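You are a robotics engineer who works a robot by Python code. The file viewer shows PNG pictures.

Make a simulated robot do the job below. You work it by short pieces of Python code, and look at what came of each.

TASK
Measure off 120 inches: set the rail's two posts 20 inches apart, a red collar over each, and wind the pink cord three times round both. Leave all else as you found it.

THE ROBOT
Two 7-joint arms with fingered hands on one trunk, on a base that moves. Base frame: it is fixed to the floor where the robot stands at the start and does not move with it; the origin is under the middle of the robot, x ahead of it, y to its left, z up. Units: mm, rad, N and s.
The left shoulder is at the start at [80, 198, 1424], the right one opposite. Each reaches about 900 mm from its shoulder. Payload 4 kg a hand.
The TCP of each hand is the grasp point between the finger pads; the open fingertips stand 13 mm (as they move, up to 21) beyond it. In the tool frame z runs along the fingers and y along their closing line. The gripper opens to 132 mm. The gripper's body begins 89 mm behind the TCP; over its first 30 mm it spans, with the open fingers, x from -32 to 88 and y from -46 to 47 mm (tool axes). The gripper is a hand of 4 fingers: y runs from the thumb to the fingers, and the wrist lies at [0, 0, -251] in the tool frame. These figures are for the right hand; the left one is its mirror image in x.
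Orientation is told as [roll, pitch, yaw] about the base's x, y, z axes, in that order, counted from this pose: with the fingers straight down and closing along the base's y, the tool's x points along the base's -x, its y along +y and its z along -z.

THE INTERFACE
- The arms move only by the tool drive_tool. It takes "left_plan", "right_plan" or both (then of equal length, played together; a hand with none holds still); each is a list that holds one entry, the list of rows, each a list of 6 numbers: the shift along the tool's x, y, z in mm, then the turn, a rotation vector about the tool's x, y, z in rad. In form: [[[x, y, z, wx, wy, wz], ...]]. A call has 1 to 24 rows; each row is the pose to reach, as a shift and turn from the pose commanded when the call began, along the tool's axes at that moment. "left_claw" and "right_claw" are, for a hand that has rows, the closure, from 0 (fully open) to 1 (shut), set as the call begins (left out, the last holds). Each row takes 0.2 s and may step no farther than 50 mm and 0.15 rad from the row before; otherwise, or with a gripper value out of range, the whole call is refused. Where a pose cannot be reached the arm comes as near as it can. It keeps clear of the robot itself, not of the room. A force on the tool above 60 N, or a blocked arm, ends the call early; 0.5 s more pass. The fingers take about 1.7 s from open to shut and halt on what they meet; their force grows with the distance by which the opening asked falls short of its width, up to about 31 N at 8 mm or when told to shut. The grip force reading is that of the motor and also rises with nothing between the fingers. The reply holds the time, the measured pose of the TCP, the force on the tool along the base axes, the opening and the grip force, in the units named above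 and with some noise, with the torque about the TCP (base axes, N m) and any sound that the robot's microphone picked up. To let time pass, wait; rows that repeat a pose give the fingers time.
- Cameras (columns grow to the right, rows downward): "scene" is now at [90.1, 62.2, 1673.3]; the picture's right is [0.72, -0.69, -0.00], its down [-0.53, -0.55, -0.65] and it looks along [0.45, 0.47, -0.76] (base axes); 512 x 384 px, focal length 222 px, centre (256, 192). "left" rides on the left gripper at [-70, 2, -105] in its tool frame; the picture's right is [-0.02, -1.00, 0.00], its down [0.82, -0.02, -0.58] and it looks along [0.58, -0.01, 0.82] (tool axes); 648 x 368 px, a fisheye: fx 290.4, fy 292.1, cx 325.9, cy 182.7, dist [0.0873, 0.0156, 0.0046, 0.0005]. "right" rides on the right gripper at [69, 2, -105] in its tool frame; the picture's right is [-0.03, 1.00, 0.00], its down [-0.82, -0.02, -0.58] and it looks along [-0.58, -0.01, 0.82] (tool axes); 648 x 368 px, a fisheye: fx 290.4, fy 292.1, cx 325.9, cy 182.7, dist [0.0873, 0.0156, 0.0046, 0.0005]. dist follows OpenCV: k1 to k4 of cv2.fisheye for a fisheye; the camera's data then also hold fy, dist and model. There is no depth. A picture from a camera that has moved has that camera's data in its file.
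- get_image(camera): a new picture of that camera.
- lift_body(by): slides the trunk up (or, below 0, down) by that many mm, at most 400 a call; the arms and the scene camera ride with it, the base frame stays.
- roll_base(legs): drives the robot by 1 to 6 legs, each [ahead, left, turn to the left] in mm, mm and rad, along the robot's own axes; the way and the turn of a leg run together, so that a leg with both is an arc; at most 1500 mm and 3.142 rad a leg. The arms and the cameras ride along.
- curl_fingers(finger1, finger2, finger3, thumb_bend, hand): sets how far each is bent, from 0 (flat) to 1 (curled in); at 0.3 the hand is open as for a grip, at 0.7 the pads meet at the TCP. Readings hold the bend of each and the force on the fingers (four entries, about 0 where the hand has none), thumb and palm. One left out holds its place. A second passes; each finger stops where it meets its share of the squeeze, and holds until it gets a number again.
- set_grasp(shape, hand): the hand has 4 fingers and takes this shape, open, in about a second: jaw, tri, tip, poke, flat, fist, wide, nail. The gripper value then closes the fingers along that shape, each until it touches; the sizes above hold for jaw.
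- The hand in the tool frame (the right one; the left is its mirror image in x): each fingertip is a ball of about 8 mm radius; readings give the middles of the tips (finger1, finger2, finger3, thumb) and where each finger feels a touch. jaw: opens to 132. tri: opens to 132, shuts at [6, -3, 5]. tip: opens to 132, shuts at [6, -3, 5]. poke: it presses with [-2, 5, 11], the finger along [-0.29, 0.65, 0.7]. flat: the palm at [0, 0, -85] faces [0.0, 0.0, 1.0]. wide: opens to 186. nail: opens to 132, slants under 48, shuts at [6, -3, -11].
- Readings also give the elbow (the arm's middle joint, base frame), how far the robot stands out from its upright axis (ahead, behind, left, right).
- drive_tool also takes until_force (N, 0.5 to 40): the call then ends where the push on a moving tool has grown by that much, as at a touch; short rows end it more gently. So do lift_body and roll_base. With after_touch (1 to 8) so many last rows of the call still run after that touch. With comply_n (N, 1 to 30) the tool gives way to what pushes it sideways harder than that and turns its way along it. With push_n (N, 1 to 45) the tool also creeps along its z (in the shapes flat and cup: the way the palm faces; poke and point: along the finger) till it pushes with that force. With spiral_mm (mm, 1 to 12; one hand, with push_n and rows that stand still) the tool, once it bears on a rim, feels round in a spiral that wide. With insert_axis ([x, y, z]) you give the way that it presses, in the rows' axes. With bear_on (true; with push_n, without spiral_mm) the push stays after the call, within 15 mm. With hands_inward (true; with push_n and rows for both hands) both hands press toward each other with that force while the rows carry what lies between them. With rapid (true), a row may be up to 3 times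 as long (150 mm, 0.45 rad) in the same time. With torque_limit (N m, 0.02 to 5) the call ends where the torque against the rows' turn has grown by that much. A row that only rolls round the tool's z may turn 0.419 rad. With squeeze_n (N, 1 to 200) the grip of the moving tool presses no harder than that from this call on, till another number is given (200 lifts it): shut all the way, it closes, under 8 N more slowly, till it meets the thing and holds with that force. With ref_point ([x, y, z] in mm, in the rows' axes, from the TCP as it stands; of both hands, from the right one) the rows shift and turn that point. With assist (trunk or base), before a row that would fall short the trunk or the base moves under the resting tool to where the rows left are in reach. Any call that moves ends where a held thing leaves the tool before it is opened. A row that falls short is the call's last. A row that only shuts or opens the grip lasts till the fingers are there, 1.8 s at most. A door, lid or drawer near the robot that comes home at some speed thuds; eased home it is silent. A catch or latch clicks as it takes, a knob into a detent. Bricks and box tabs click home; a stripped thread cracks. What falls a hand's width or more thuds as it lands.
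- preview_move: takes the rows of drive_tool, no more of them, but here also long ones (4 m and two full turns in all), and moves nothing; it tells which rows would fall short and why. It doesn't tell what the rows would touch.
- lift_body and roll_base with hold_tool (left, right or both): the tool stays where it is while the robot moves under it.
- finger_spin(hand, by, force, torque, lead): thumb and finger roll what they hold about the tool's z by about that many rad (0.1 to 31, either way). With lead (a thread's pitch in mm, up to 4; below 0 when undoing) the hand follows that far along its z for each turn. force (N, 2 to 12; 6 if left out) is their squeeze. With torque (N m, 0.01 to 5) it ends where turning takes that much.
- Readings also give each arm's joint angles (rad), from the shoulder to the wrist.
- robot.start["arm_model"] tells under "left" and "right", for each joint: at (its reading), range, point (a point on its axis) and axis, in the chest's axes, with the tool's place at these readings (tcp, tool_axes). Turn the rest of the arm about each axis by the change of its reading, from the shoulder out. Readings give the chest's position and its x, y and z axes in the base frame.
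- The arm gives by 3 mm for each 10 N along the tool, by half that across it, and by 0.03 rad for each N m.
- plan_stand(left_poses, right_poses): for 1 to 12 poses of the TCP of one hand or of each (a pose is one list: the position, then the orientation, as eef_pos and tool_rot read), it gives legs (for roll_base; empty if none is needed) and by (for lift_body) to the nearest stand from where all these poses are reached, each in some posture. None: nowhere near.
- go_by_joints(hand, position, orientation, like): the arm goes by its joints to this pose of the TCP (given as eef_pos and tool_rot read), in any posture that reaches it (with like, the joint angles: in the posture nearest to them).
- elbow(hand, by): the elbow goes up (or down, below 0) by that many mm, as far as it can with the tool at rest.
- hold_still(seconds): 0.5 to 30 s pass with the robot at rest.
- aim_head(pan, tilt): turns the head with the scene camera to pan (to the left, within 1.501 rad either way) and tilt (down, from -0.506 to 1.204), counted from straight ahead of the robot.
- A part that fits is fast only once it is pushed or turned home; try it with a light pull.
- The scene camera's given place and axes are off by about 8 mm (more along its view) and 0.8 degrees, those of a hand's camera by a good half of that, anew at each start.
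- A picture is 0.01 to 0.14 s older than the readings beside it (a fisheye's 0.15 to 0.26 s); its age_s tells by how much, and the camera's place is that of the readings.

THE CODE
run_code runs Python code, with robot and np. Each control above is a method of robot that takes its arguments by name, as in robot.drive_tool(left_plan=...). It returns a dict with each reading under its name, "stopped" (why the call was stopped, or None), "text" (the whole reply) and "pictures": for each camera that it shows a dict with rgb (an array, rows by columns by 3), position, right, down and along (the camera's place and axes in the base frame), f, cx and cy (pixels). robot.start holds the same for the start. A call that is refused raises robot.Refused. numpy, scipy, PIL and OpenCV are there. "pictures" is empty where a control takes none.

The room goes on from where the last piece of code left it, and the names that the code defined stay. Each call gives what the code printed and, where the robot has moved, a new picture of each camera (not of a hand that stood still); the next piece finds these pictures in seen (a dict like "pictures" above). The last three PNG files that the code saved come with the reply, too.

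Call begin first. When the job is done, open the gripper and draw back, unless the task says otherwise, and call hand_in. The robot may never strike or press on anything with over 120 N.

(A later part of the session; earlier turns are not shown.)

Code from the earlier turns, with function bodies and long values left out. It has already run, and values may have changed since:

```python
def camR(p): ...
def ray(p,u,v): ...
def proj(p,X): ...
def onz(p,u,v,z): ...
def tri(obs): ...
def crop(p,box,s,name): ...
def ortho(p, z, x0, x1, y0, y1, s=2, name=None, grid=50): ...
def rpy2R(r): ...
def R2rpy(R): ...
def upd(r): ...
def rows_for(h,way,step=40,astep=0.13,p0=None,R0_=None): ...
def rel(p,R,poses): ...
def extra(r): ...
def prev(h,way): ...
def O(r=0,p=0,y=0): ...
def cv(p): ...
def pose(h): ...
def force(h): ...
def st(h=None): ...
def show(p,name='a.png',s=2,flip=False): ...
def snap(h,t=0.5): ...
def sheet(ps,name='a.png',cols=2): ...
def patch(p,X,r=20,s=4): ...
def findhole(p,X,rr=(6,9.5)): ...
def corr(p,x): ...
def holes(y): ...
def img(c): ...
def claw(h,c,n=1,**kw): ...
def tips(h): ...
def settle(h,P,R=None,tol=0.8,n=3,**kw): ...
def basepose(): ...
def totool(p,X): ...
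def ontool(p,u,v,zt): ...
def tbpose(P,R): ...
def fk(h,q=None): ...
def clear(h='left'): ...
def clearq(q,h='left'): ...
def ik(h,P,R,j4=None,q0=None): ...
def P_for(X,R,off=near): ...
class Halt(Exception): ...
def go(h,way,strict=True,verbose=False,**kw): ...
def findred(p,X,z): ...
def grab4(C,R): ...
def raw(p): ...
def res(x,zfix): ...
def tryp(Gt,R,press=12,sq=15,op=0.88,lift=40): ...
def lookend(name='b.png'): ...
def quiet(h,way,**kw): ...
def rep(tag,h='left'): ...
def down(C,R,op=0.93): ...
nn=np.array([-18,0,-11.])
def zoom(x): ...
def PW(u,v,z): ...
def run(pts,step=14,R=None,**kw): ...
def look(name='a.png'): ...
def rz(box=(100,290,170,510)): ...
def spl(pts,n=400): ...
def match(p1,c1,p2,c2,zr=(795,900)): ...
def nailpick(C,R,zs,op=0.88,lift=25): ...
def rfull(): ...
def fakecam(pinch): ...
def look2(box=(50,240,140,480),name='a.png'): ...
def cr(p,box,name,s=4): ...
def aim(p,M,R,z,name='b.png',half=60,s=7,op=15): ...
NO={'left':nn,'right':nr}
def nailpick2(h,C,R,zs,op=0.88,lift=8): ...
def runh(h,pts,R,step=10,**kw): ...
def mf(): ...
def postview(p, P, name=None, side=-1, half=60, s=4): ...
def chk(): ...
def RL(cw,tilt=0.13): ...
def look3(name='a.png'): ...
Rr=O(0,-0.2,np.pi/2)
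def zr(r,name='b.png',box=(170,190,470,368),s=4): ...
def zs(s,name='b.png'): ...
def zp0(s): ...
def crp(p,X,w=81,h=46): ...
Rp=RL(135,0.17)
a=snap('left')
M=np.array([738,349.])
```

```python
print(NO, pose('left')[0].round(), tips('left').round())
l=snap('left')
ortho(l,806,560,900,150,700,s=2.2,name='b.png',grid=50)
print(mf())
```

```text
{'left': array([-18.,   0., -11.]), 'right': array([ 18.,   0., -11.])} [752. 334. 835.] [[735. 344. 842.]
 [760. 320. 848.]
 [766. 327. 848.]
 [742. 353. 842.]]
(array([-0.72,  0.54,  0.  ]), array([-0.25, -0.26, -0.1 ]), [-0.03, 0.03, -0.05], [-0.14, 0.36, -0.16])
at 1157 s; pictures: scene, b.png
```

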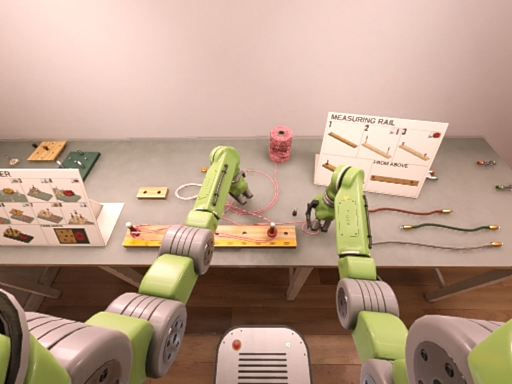

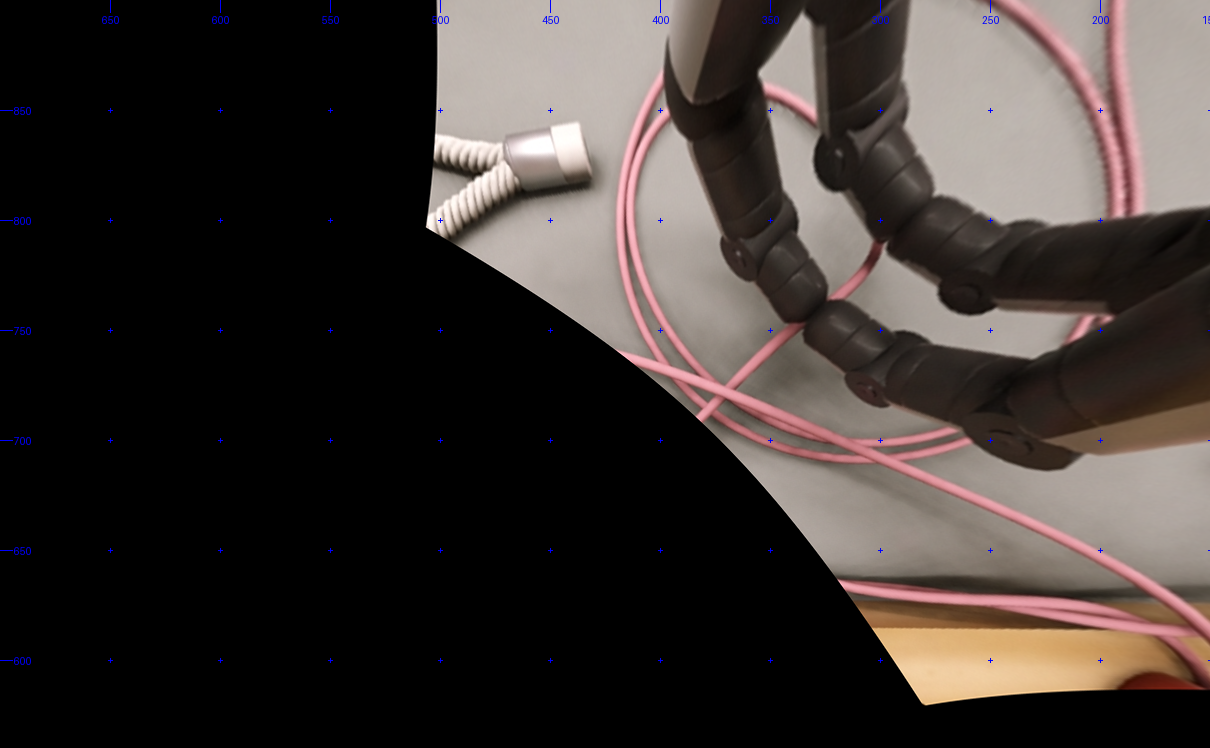

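```python
runh('left',[(738,349,868)],Rp,step=6,until_force=2)
runh('left',[(725,385,872)],RL(90,0.17),step=6,until_force=2)
l,r,s=look3()
```

```text
left at [739. 350. 865.] F [ 0.1 -0.4 -0.3] wall 9s None []
left at [722. 386. 872.] F [ 0.   1.3 -0.5] wall 16s None []
at 1162 s; pictures: scene, left, a.png
```

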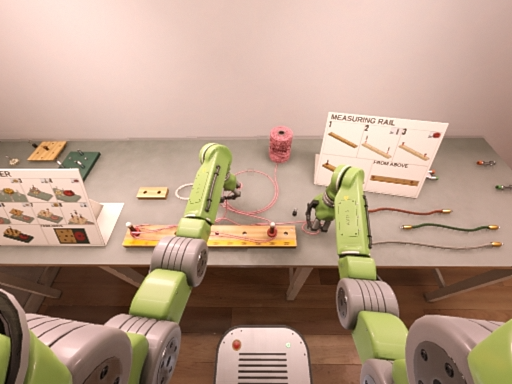

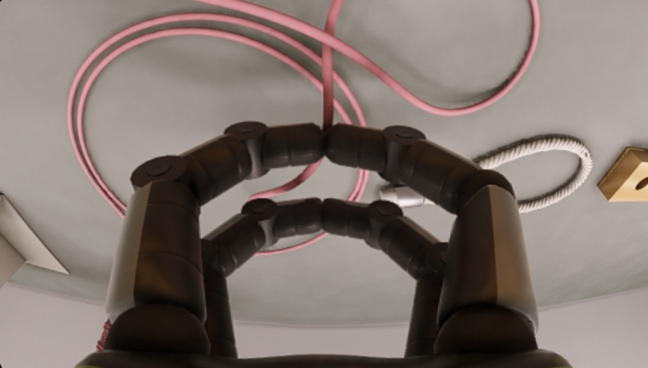

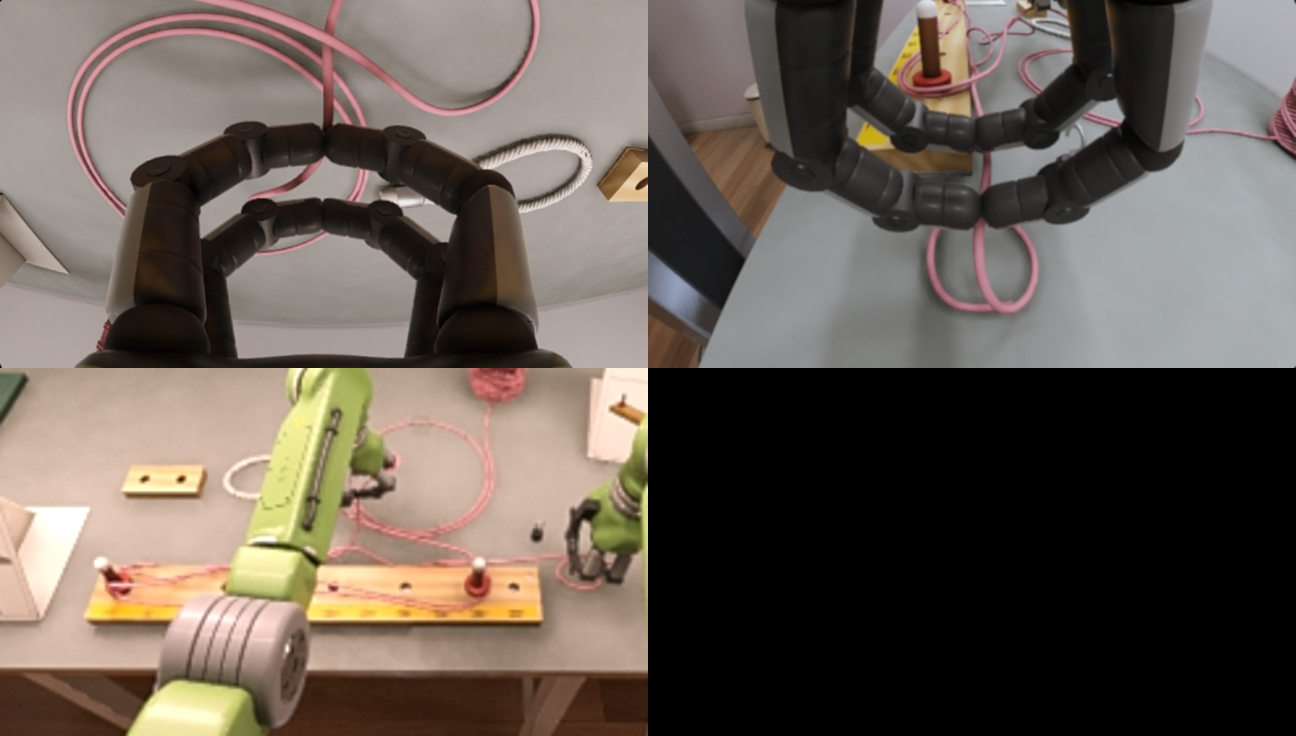

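```python
runh('left',[(705,450,872)],RL(45,0.17),step=7,until_force=2)
runh('left',[(680,520,872)],RL(10,0.17),step=7,until_force=2)
l,r,s=look3()
```

```text
left at [706. 451. 870.] F [ 0.3 -0.4  0.8] wall 21s None []
left at [679. 521. 873.] F [-0.6 -0.1 -0.6] wall 21s None []
at 1170 s; pictures: scene, left, a.png
```

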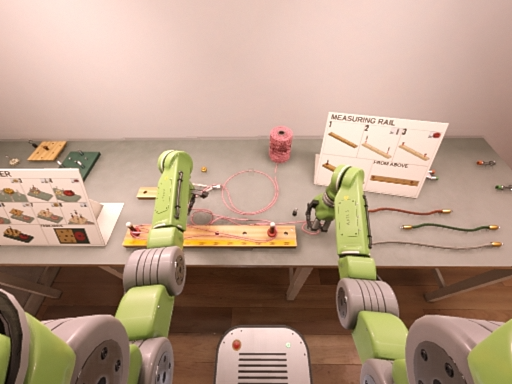

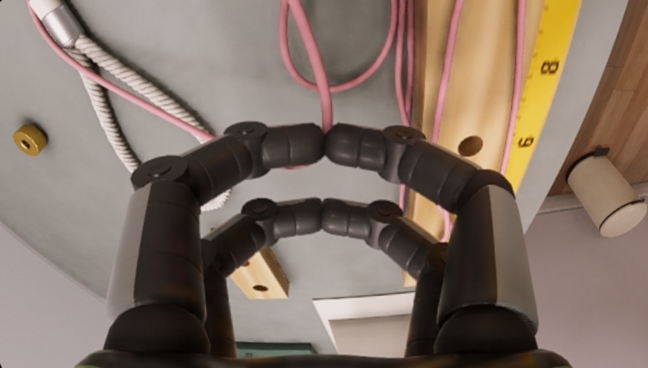

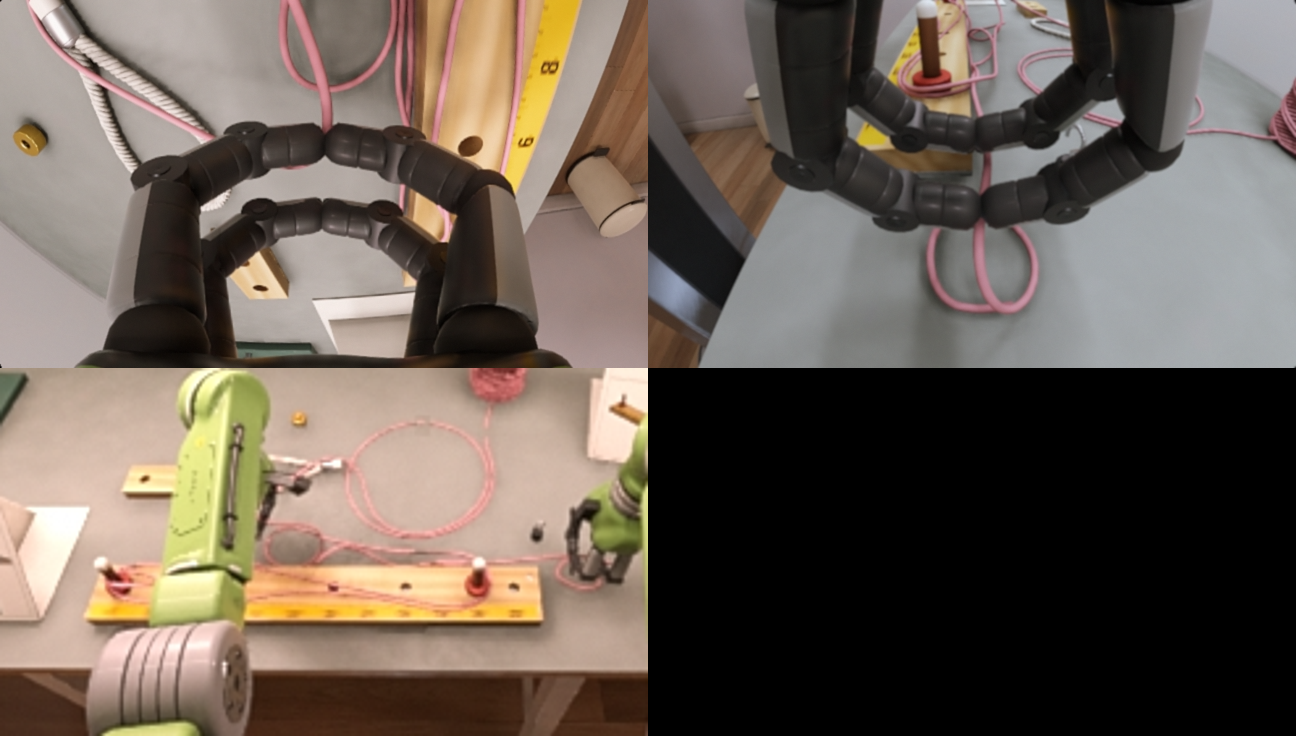

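```python
R0=RL(0,0.17)
runh('left',[(655,570,876),(600,610,885)],R0,step=7,until_force=2)
l,r,s=look3()
```

```text
Traceback (most recent call last):
  File "code183", line 3, in <module>
    runh('left',[(655,570,876),(600,610,885)],R0,step=7,until_force=2)
    ~~~~^^^^^^^^^^^^^^^^^^^^^^^^^^^^^^^^^^^^^^^^^^^^^^^^^^^^^^^^^^^^^^
  File "code134", line 15, in runh
    r=quiet(h,[(P_for(x,R,NO[h]),R) for x in pts],step=step,astep=0.08,**kw)
  File "code78", line 8, in quiet
    r=upd(robot.drive_tool(**a,**kw))
          ~~~~~~~~~~~~~~~~^^^^^^^^^^
Refused: row 1 steps farther than a row can; nothing moved
at 1175 s; pictures: scene, left
```

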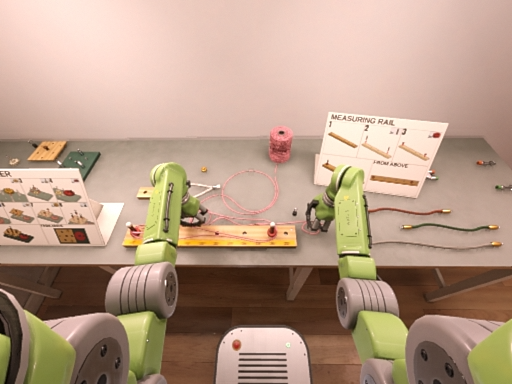

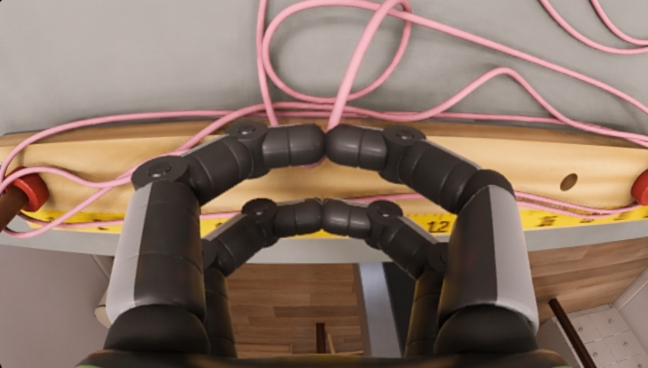

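```python
print(R0.round(3))
r=robot.hold_still(seconds=0.5); print(r['text'])
```

```text
[[-0.     1.    -0.   ]
 [ 0.986  0.     0.169]
 [ 0.169  0.    -0.986]]
time: 1175.9
left_eef_pos: [527.1, 604.2, 860.2]
left_tool_rot: [-0.032, 0.003, 0.175]
left_force: [0.4, 0.5, 0.5]
left_mean force: [0.11, 0.0, 0.05]
left_ft_torque: [0.01, 0.0, -0.02]
left_grip_width: 0.0
left_grasp_force: 11.4
left_shape: nail
left_bend: [0.75, 0.75, 0.75, 0.85]
left_finger forces: [0.0, 0.0, 0.0, 0.0, 0.0, 0.0]
left_fingertips: [[-17.7, 5.3, -9.9], [18.1, 4.8, -10.0], [17.7, -4.5, -10.3], [-19.1, -6.5, -10.1]]
left_joint angles: [0.138, -0.302, 1.541, 0.321, 0.644, -1.904, 2.033]
left_elbow: [235.4, 514.7, 1152.8]
right_eef_pos: [603.5, 175.5, 851.4]
right_tool_rot: [-0.004, -0.204, 1.748]
right_force: [-1.2, -0.5, -1.1]
right_mean force: [0.37, -0.03, -0.1]
right_ft_torque: [0.01, 0.02, -0.02]
right_grip_width: 0.0
right_grasp_force: 11.1
right_shape: nail
right_bend: [0.75, 0.75, 0.75, 0.85]
right_finger forces: [0.0, 0.0, 0.0, 0.0, 0.0, 0.1]
right_fingertips: [[17.4, 5.8, -10.0], [-18.0, 5.3, -8.6], [-18.8, -5.5, -8.8], [18.1, -8.3, -10.3]]
right_joint angles: [0.094, -0.176, 0.934, 1.023, 2.546, 2.243, -0.845]
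right_elbow: [304.0, 97.5, 1068.8]
trunk travel left (down, up): [-742.0, 98.0]
robot x, y, heading: [76.3, 266.8, 0.186]
stands out: [598.0, 275.0, 316.0, 305.0]
chest position: [79.9, 267.8, 1333.0]
chest axes: [[0.9829, 0.1842, -0.0021], [-0.1842, 0.9829, 0.0], [0.0021, 0.0004, 1.0]]
head pan, tilt: [0.002, 0.949]
stops so far: 3
at 1176 s; pictures: scene
```

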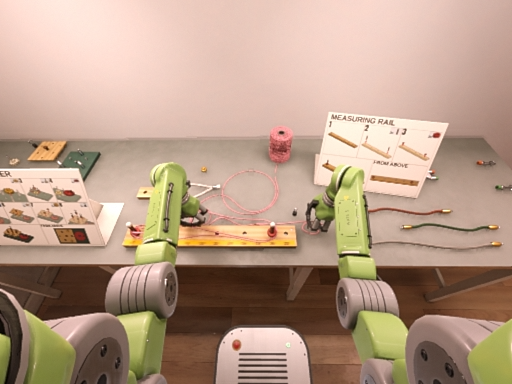

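```python
R0=np.diag([-1.,1.,-1.])
upd(robot.hold_still(seconds=0.5))
print(pose('left')[0].round(), pose('left')[1].round(2), tips('left').round())
print(np.abs(pose('right')[1]-Rr).max(), tips('right').round())
l,r,s=look3()
ortho(l,810,520,800,150,780,s=2.2,name='b.png',grid=50)
```

```text
[627. 500. 860.] [[-1.    0.   -0.  ]
 [ 0.    1.   -0.03]
 [ 0.   -0.03 -1.  ]] [[645. 506. 870.]
 [609. 505. 870.]
 [609. 496. 871.]
 [646. 494. 870.]]
0.004566470669386235 [[619.  46. 858.]
 [620.  81. 863.]
 [631.  81. 864.]
 [633.  45. 858.]]
at 1177 s; pictures: scene, a.png, b.png
```

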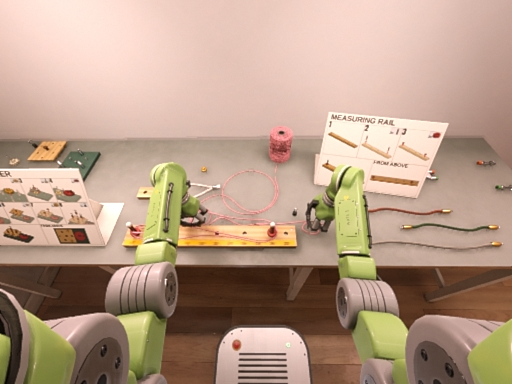

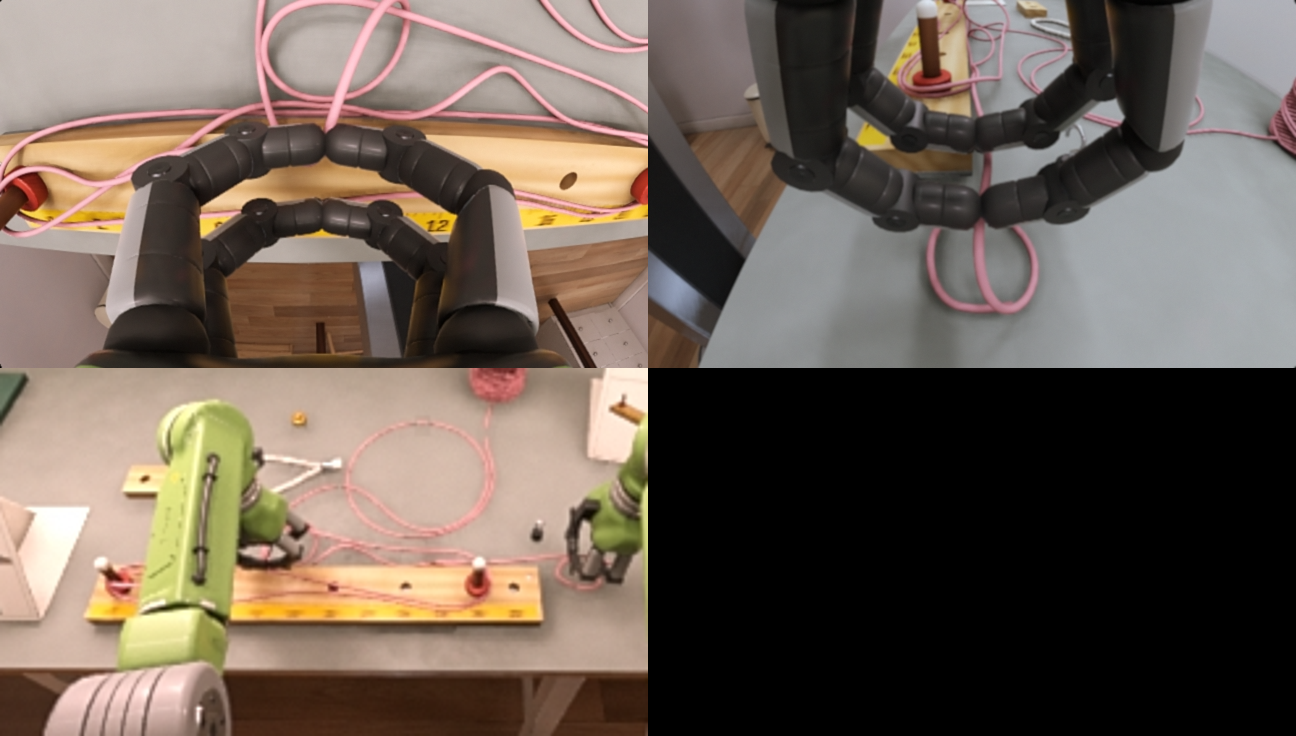

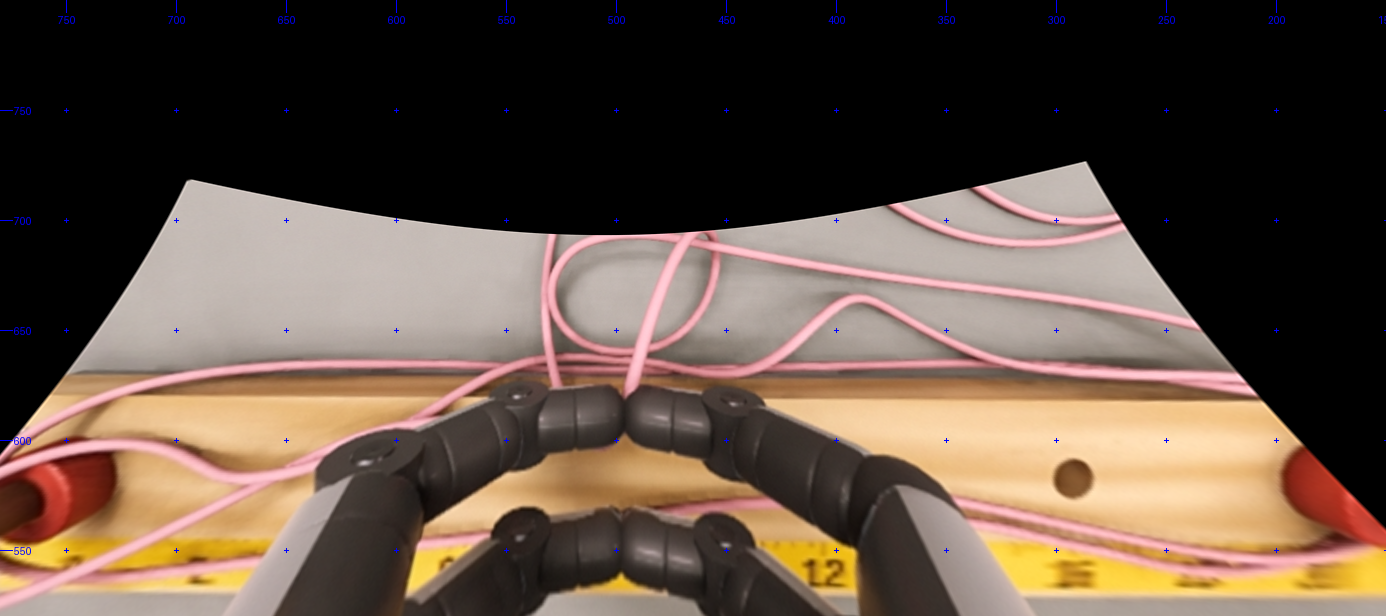

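```python
Ra=RL(0,0.17)
runh('left',[(655,530,874)],RL(-45,0.1),step=6,until_force=2)
runh('left',[(655,570,876)],Ra,step=6,until_force=2)
l,r,s=look3()
```

```text
left at [652. 532. 873.] F [ 0.5  0.  -0.3] wall 13s None []
left at [655. 568. 877.] F [-0.5 -0.4  0.3] wall 14s None []
at 1182 s; pictures: scene, left, a.png
```

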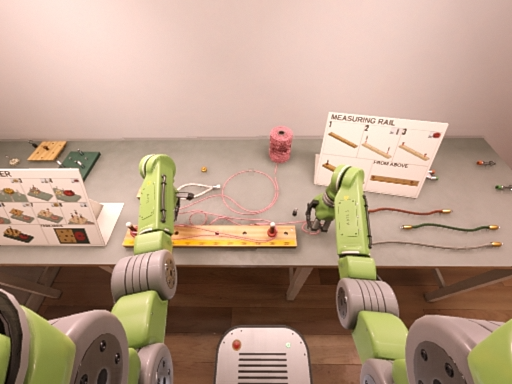

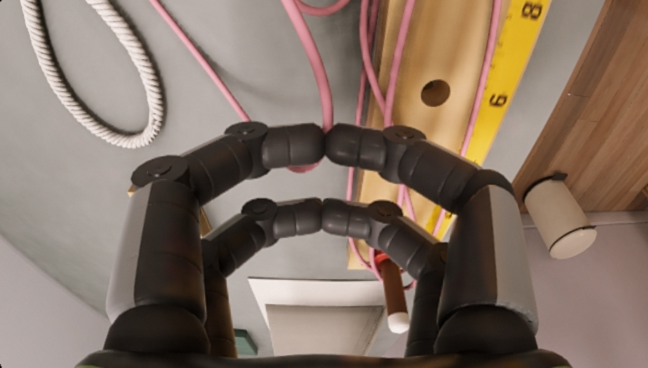

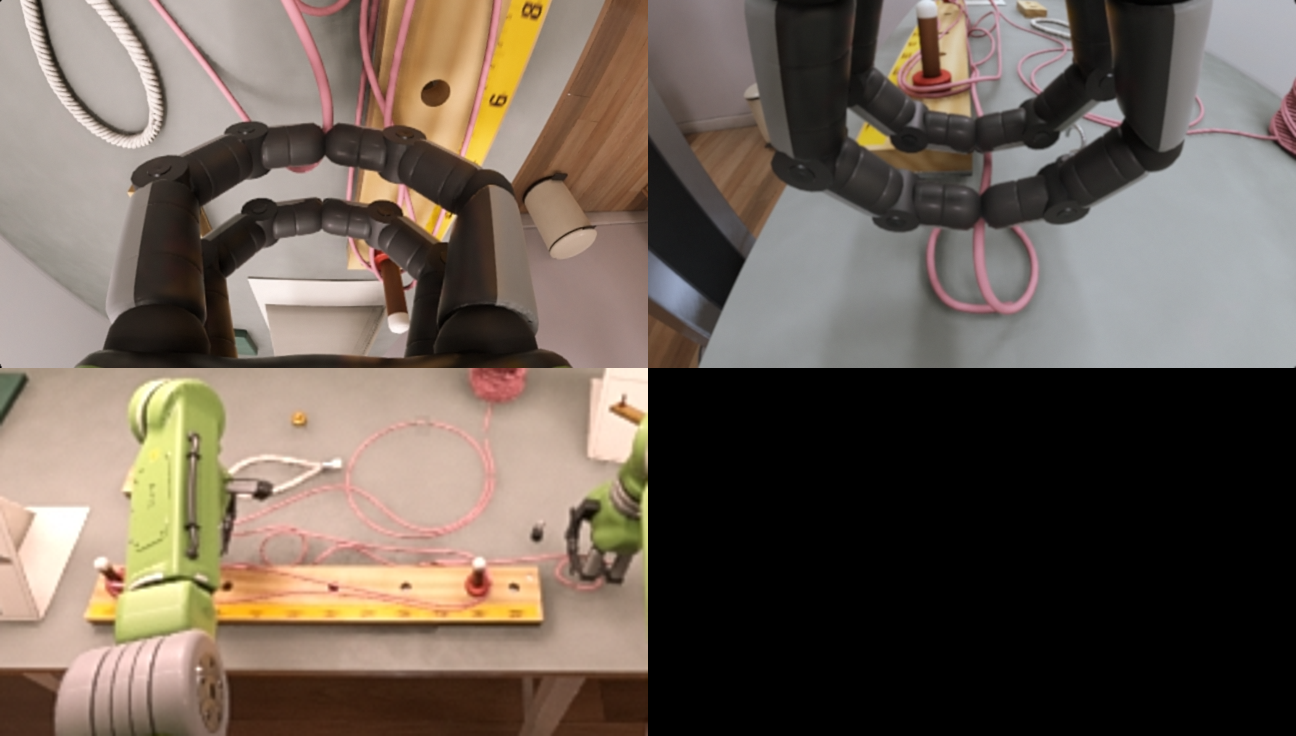

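```python
runh('left',[(600,610,885),(545,660,885)],Ra,step=7,until_force=2)
l,r,s=look3()
```

```text
left at [545. 660. 882.] F [-0.2 -0.3  0. ] wall 33s None []
at 1189 s; pictures: scene, left, a.png
```

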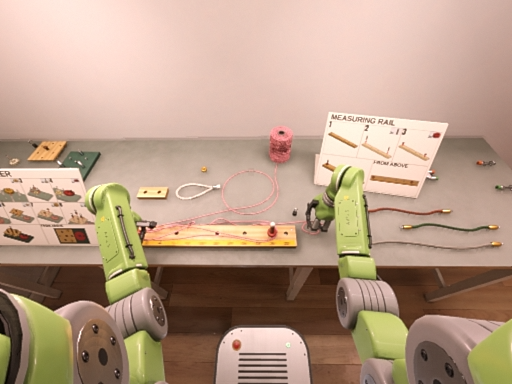

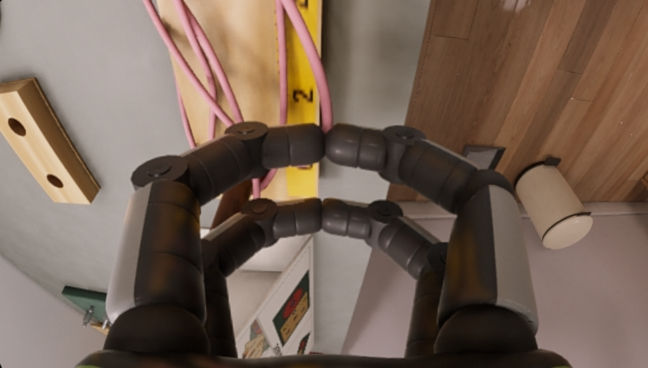

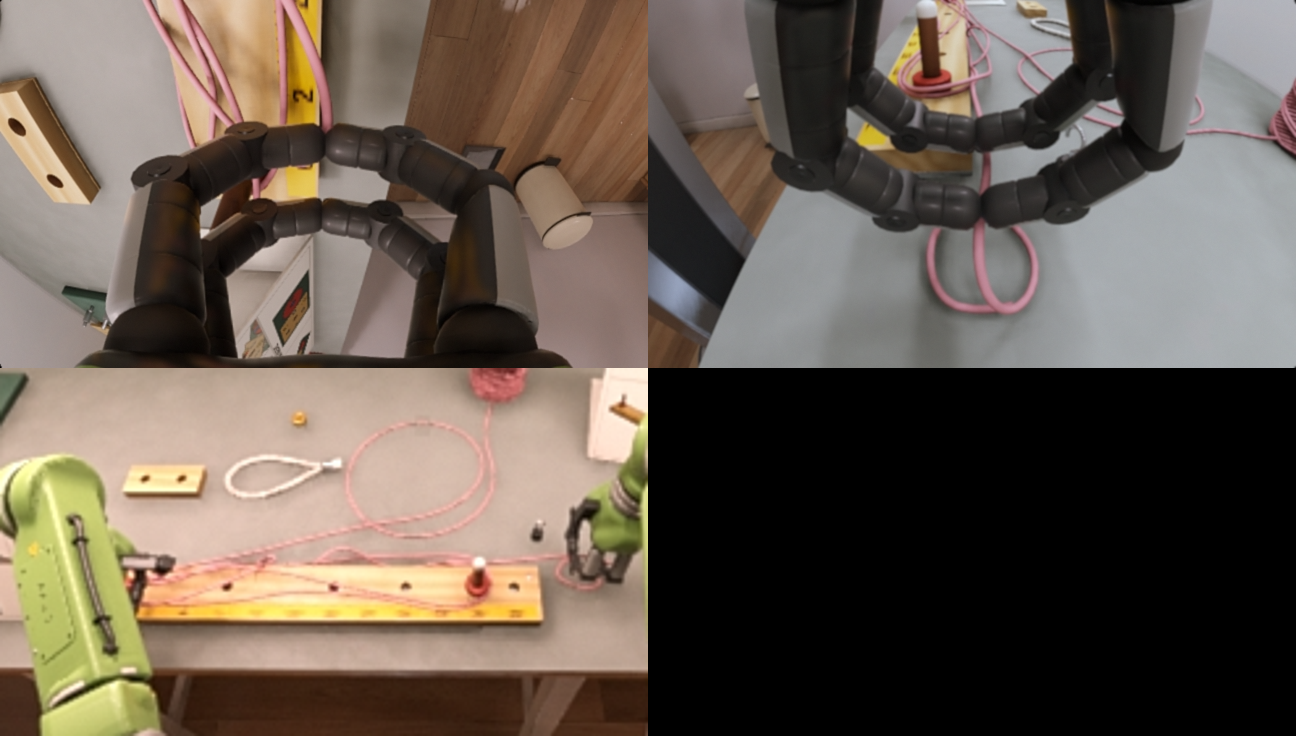

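```python
zs(s,'b.png'); zr(r,'c.png',box=(230,230,430,368),s=6)
print(mf())
```

```text
(array([ 0.67, -0.22,  0.5 ]), array([-0.01, -0.61, -1.2 ]), [0.16, -0.16, -0.01], [-0.1, 0.24, 0.17])
at 1190 s; pictures: scene, b.png, c.png
```

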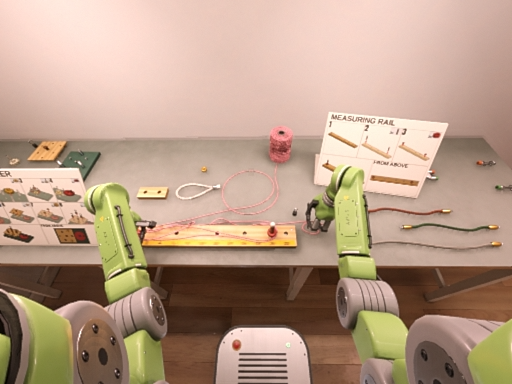

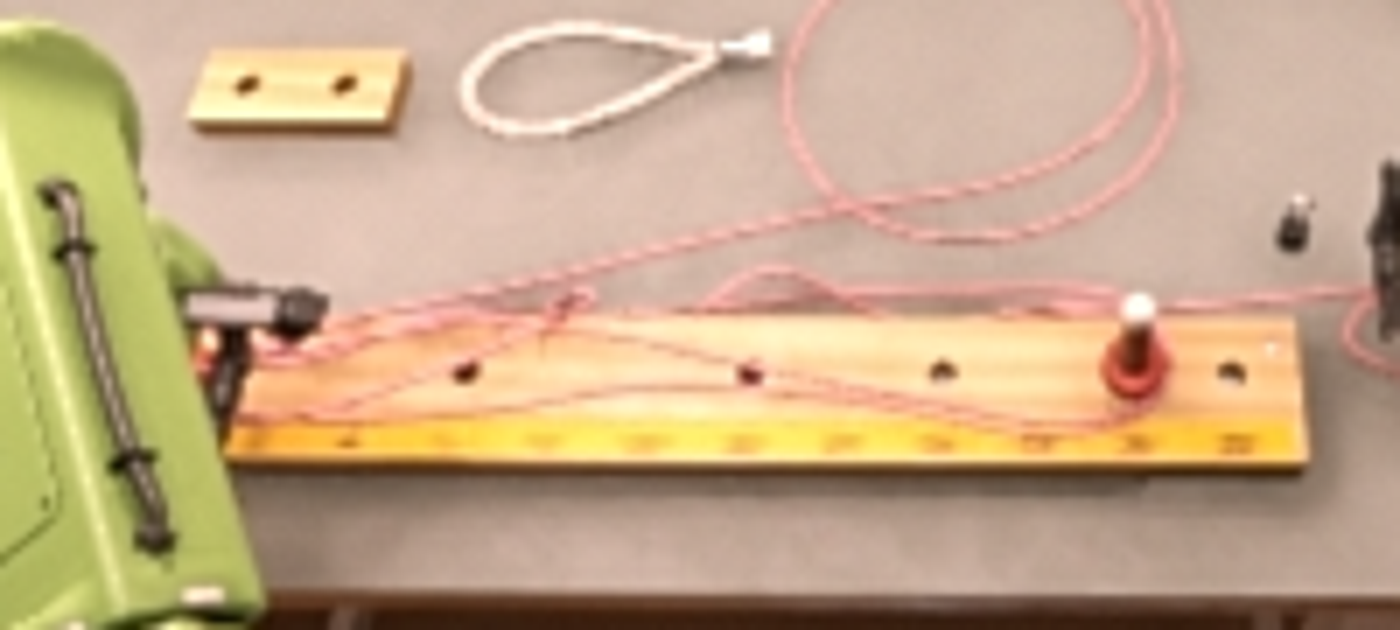

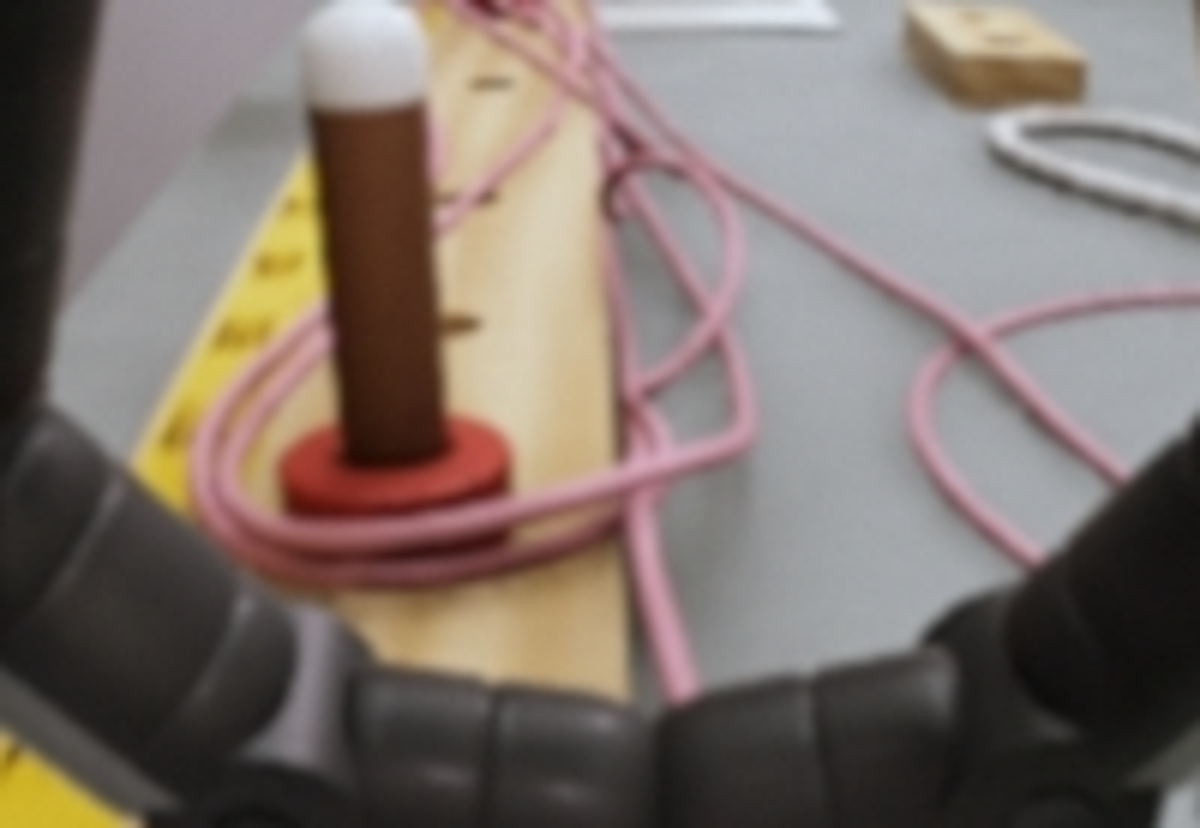

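```python
runh('left',[(535,668,885),(528,705,890)],Ra,step=5,until_force=1.8)
l,r,s=look3(); zs(s,'b.png'); print(mf())
```

```text
left at [528. 703. 889.] F [-0.4 -0.4  0. ] wall 20s None []
(array([ 0.17, -0.74, -0.1 ]), array([-0.31, -0.04, -0.1 ]), [-0.04, -0.25, 0.26], [0.03, -0.04, 0.06])
at 1194 s; pictures: scene, left, a.png, b.png
```

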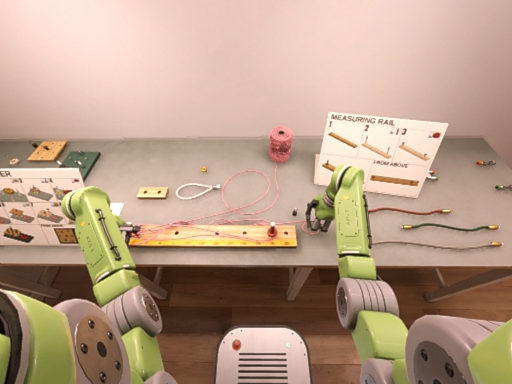

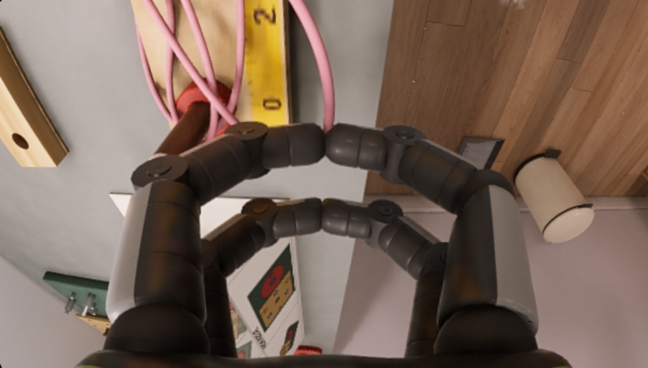

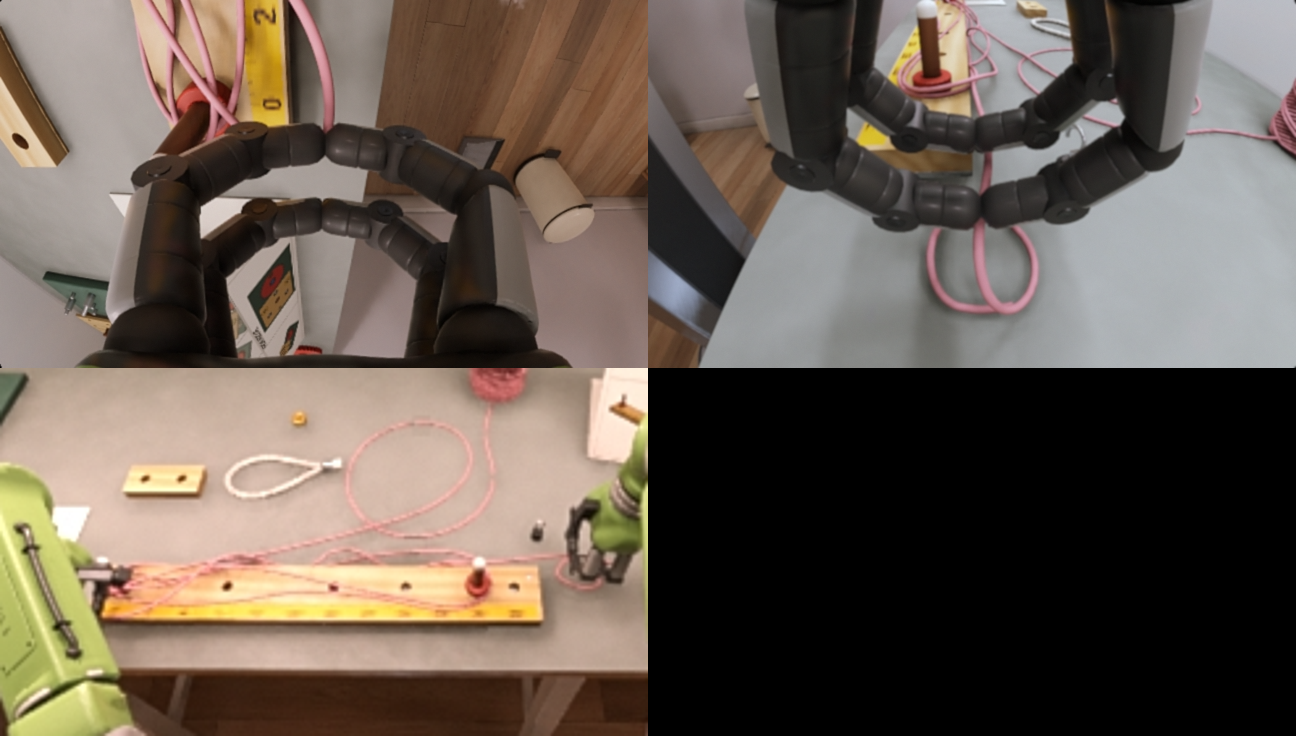

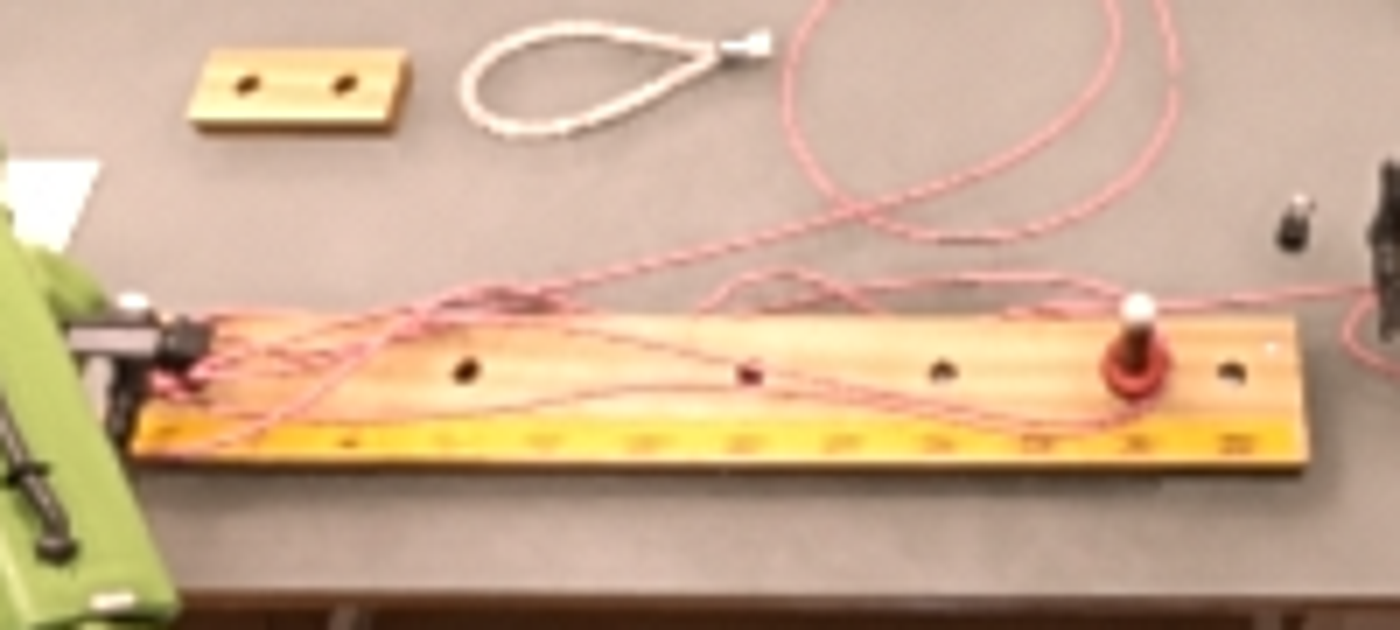

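```python
runh('left',[(528,757,893)],Ra,step=5,until_force=1.8)
l,r,s=look3(); print(mf())
```

```text
left at [527. 758. 892.] F [ 0.2 -0.1 -0.5] wall 20s None []
(array([ 1.02,  0.02, -0.3 ]), array([0.6, 0.5, 0.1]), [-0.09, 0.0, 0.12], [0.04, -0.12, -0.06])
at 1199 s; pictures: scene, left, a.png
```

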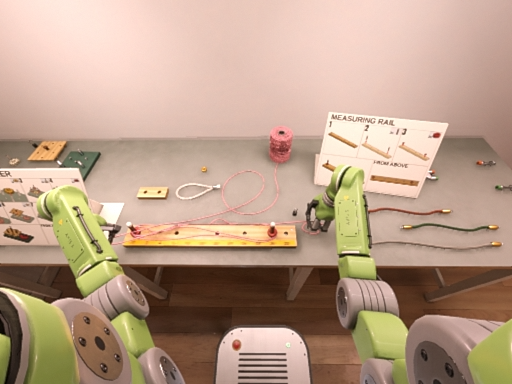

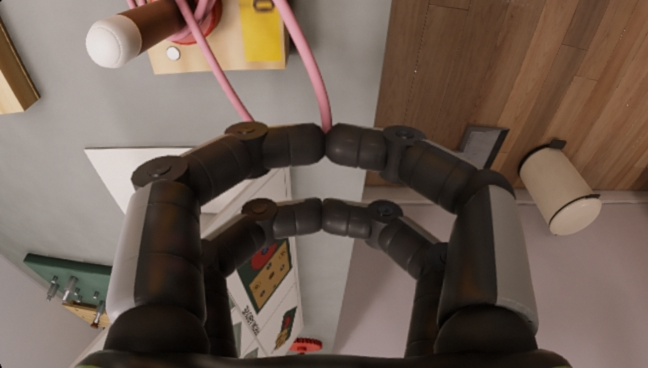

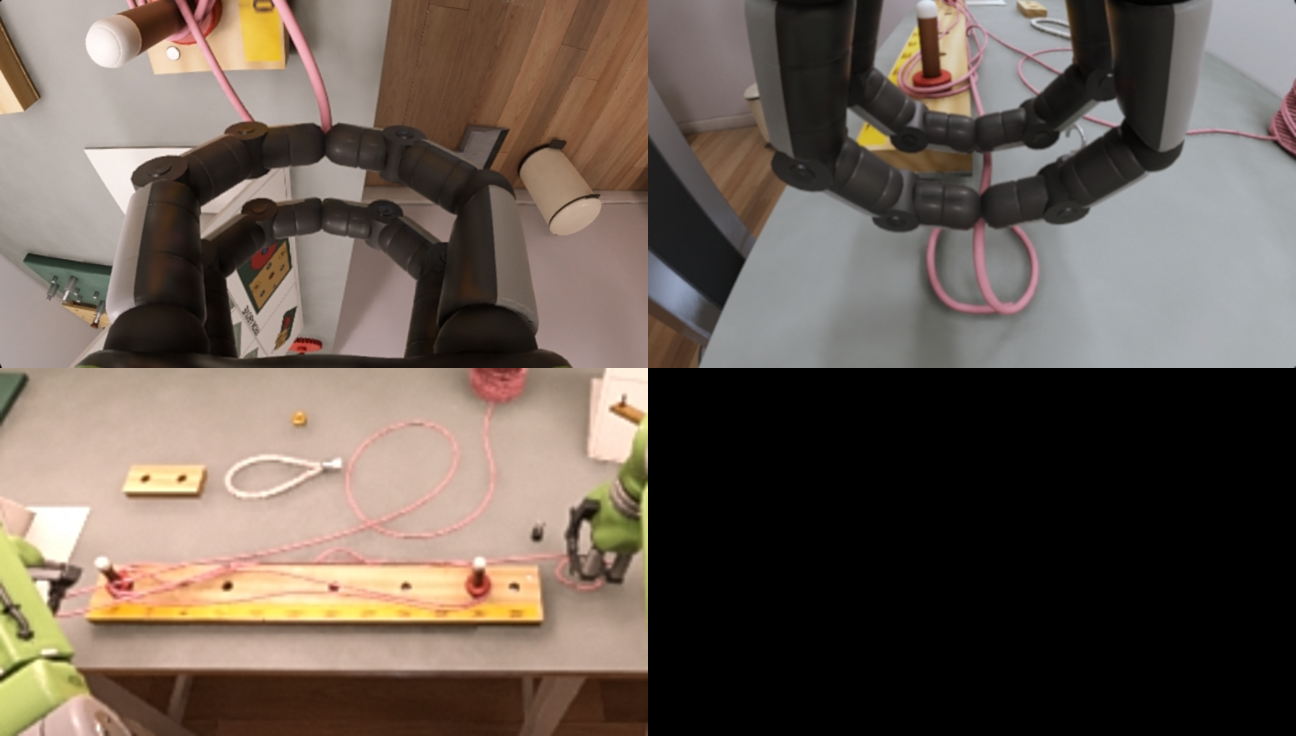

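```python
Rb=RL(0,0.08)
runh('left',[(560,757,927)],Rb,step=5,until_force=1.8)
a1=snap('left')
runh('left',[(597,757,927)],Rb,step=5,until_force=1.8)
a2=snap('left'); s=img('scene'); r=img('right')
sheet([a1,a2,zp0(s),r['rgb'][::-1,::-1]]); print(mf())
```

```text
left at [557. 756. 923.] F [ 0.2 -0.8 -0.7] wall 15s None []
left at [597. 758. 928.] F [ 0.1 -0.2 -0.2] wall 12s None []
(array([-0.26,  0.25, -0.1 ]), array([ 0.21,  0.06, -0.4 ]), [-0.2, 0.08, 0.16], [0.06, -0.07, -0.13])
at 1205 s; pictures: scene, left, a.png
```

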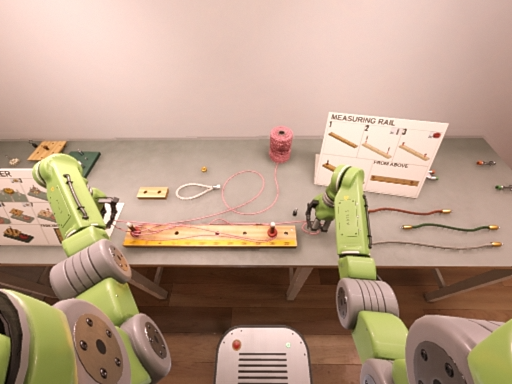

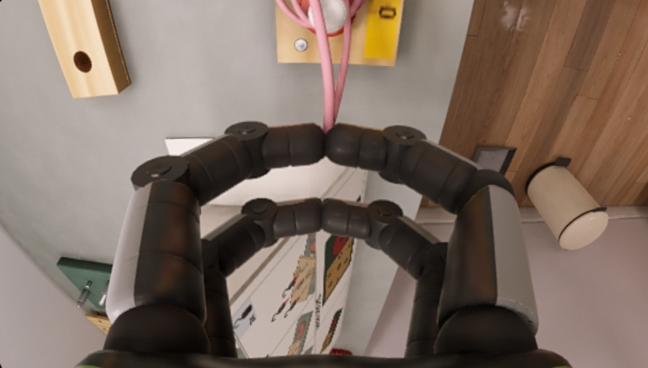

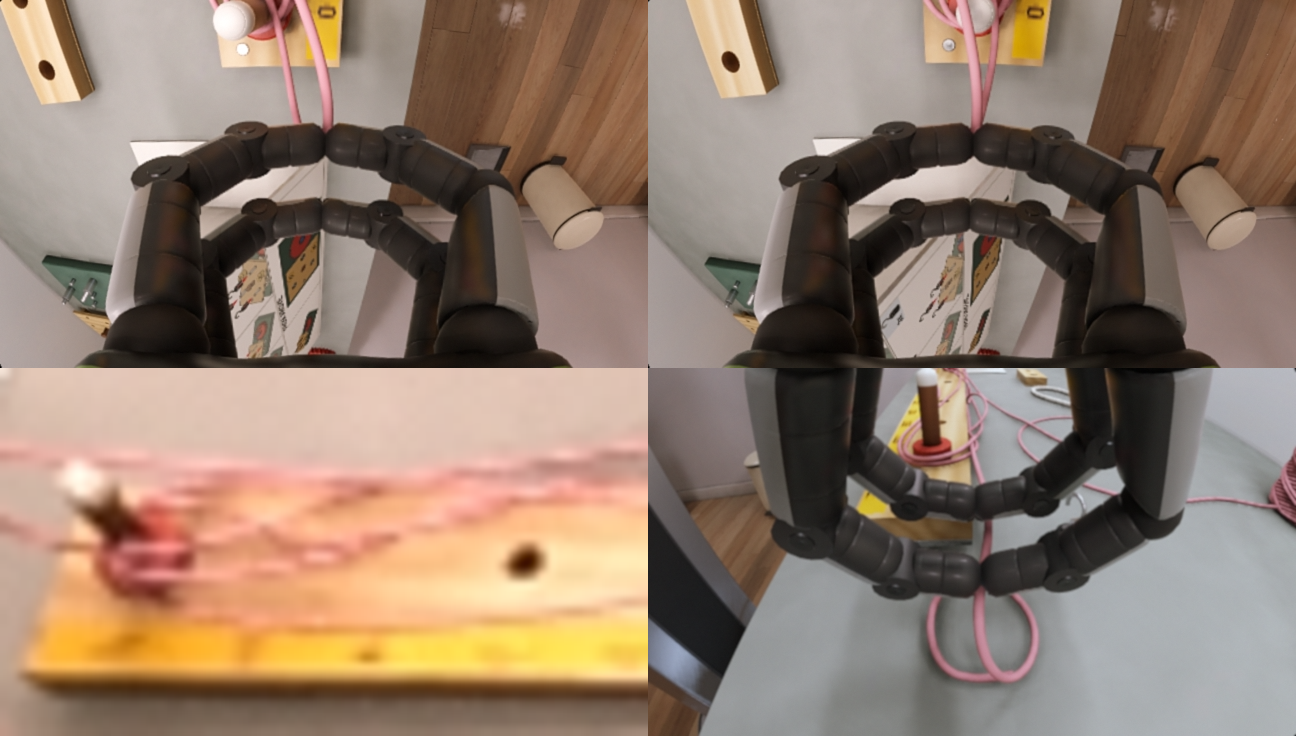

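```python
runh('left',[(632,757,927)],Rb,step=5,until_force=1.8)
a1=snap('left')
Rc=RL(0,0.13)
runh('left',[(632,757,890),(630,757,858)],Rc,step=5,until_force=1.8)
a2=snap('left'); s=img('scene'); r=img('right')
sheet([a1,a2,zp0(s),r['rgb'][::-1,::-1]]); print(mf()); zs(s)
```

```text
left at [633. 756. 925.] F [ 0.2 -0.3  0.5] wall 14s None []
left at [630. 756. 857.] F [ 0.3 -0.5  0.1] wall 23s None []
(array([-0.12, -0.08, -0.6 ]), array([-0.75, -0.78, -0.1 ]), [0.38, 0.28, -0.13], [0.1, -0.11, 0.06])
at 1213 s; pictures: scene, left, a.png, b.png
```

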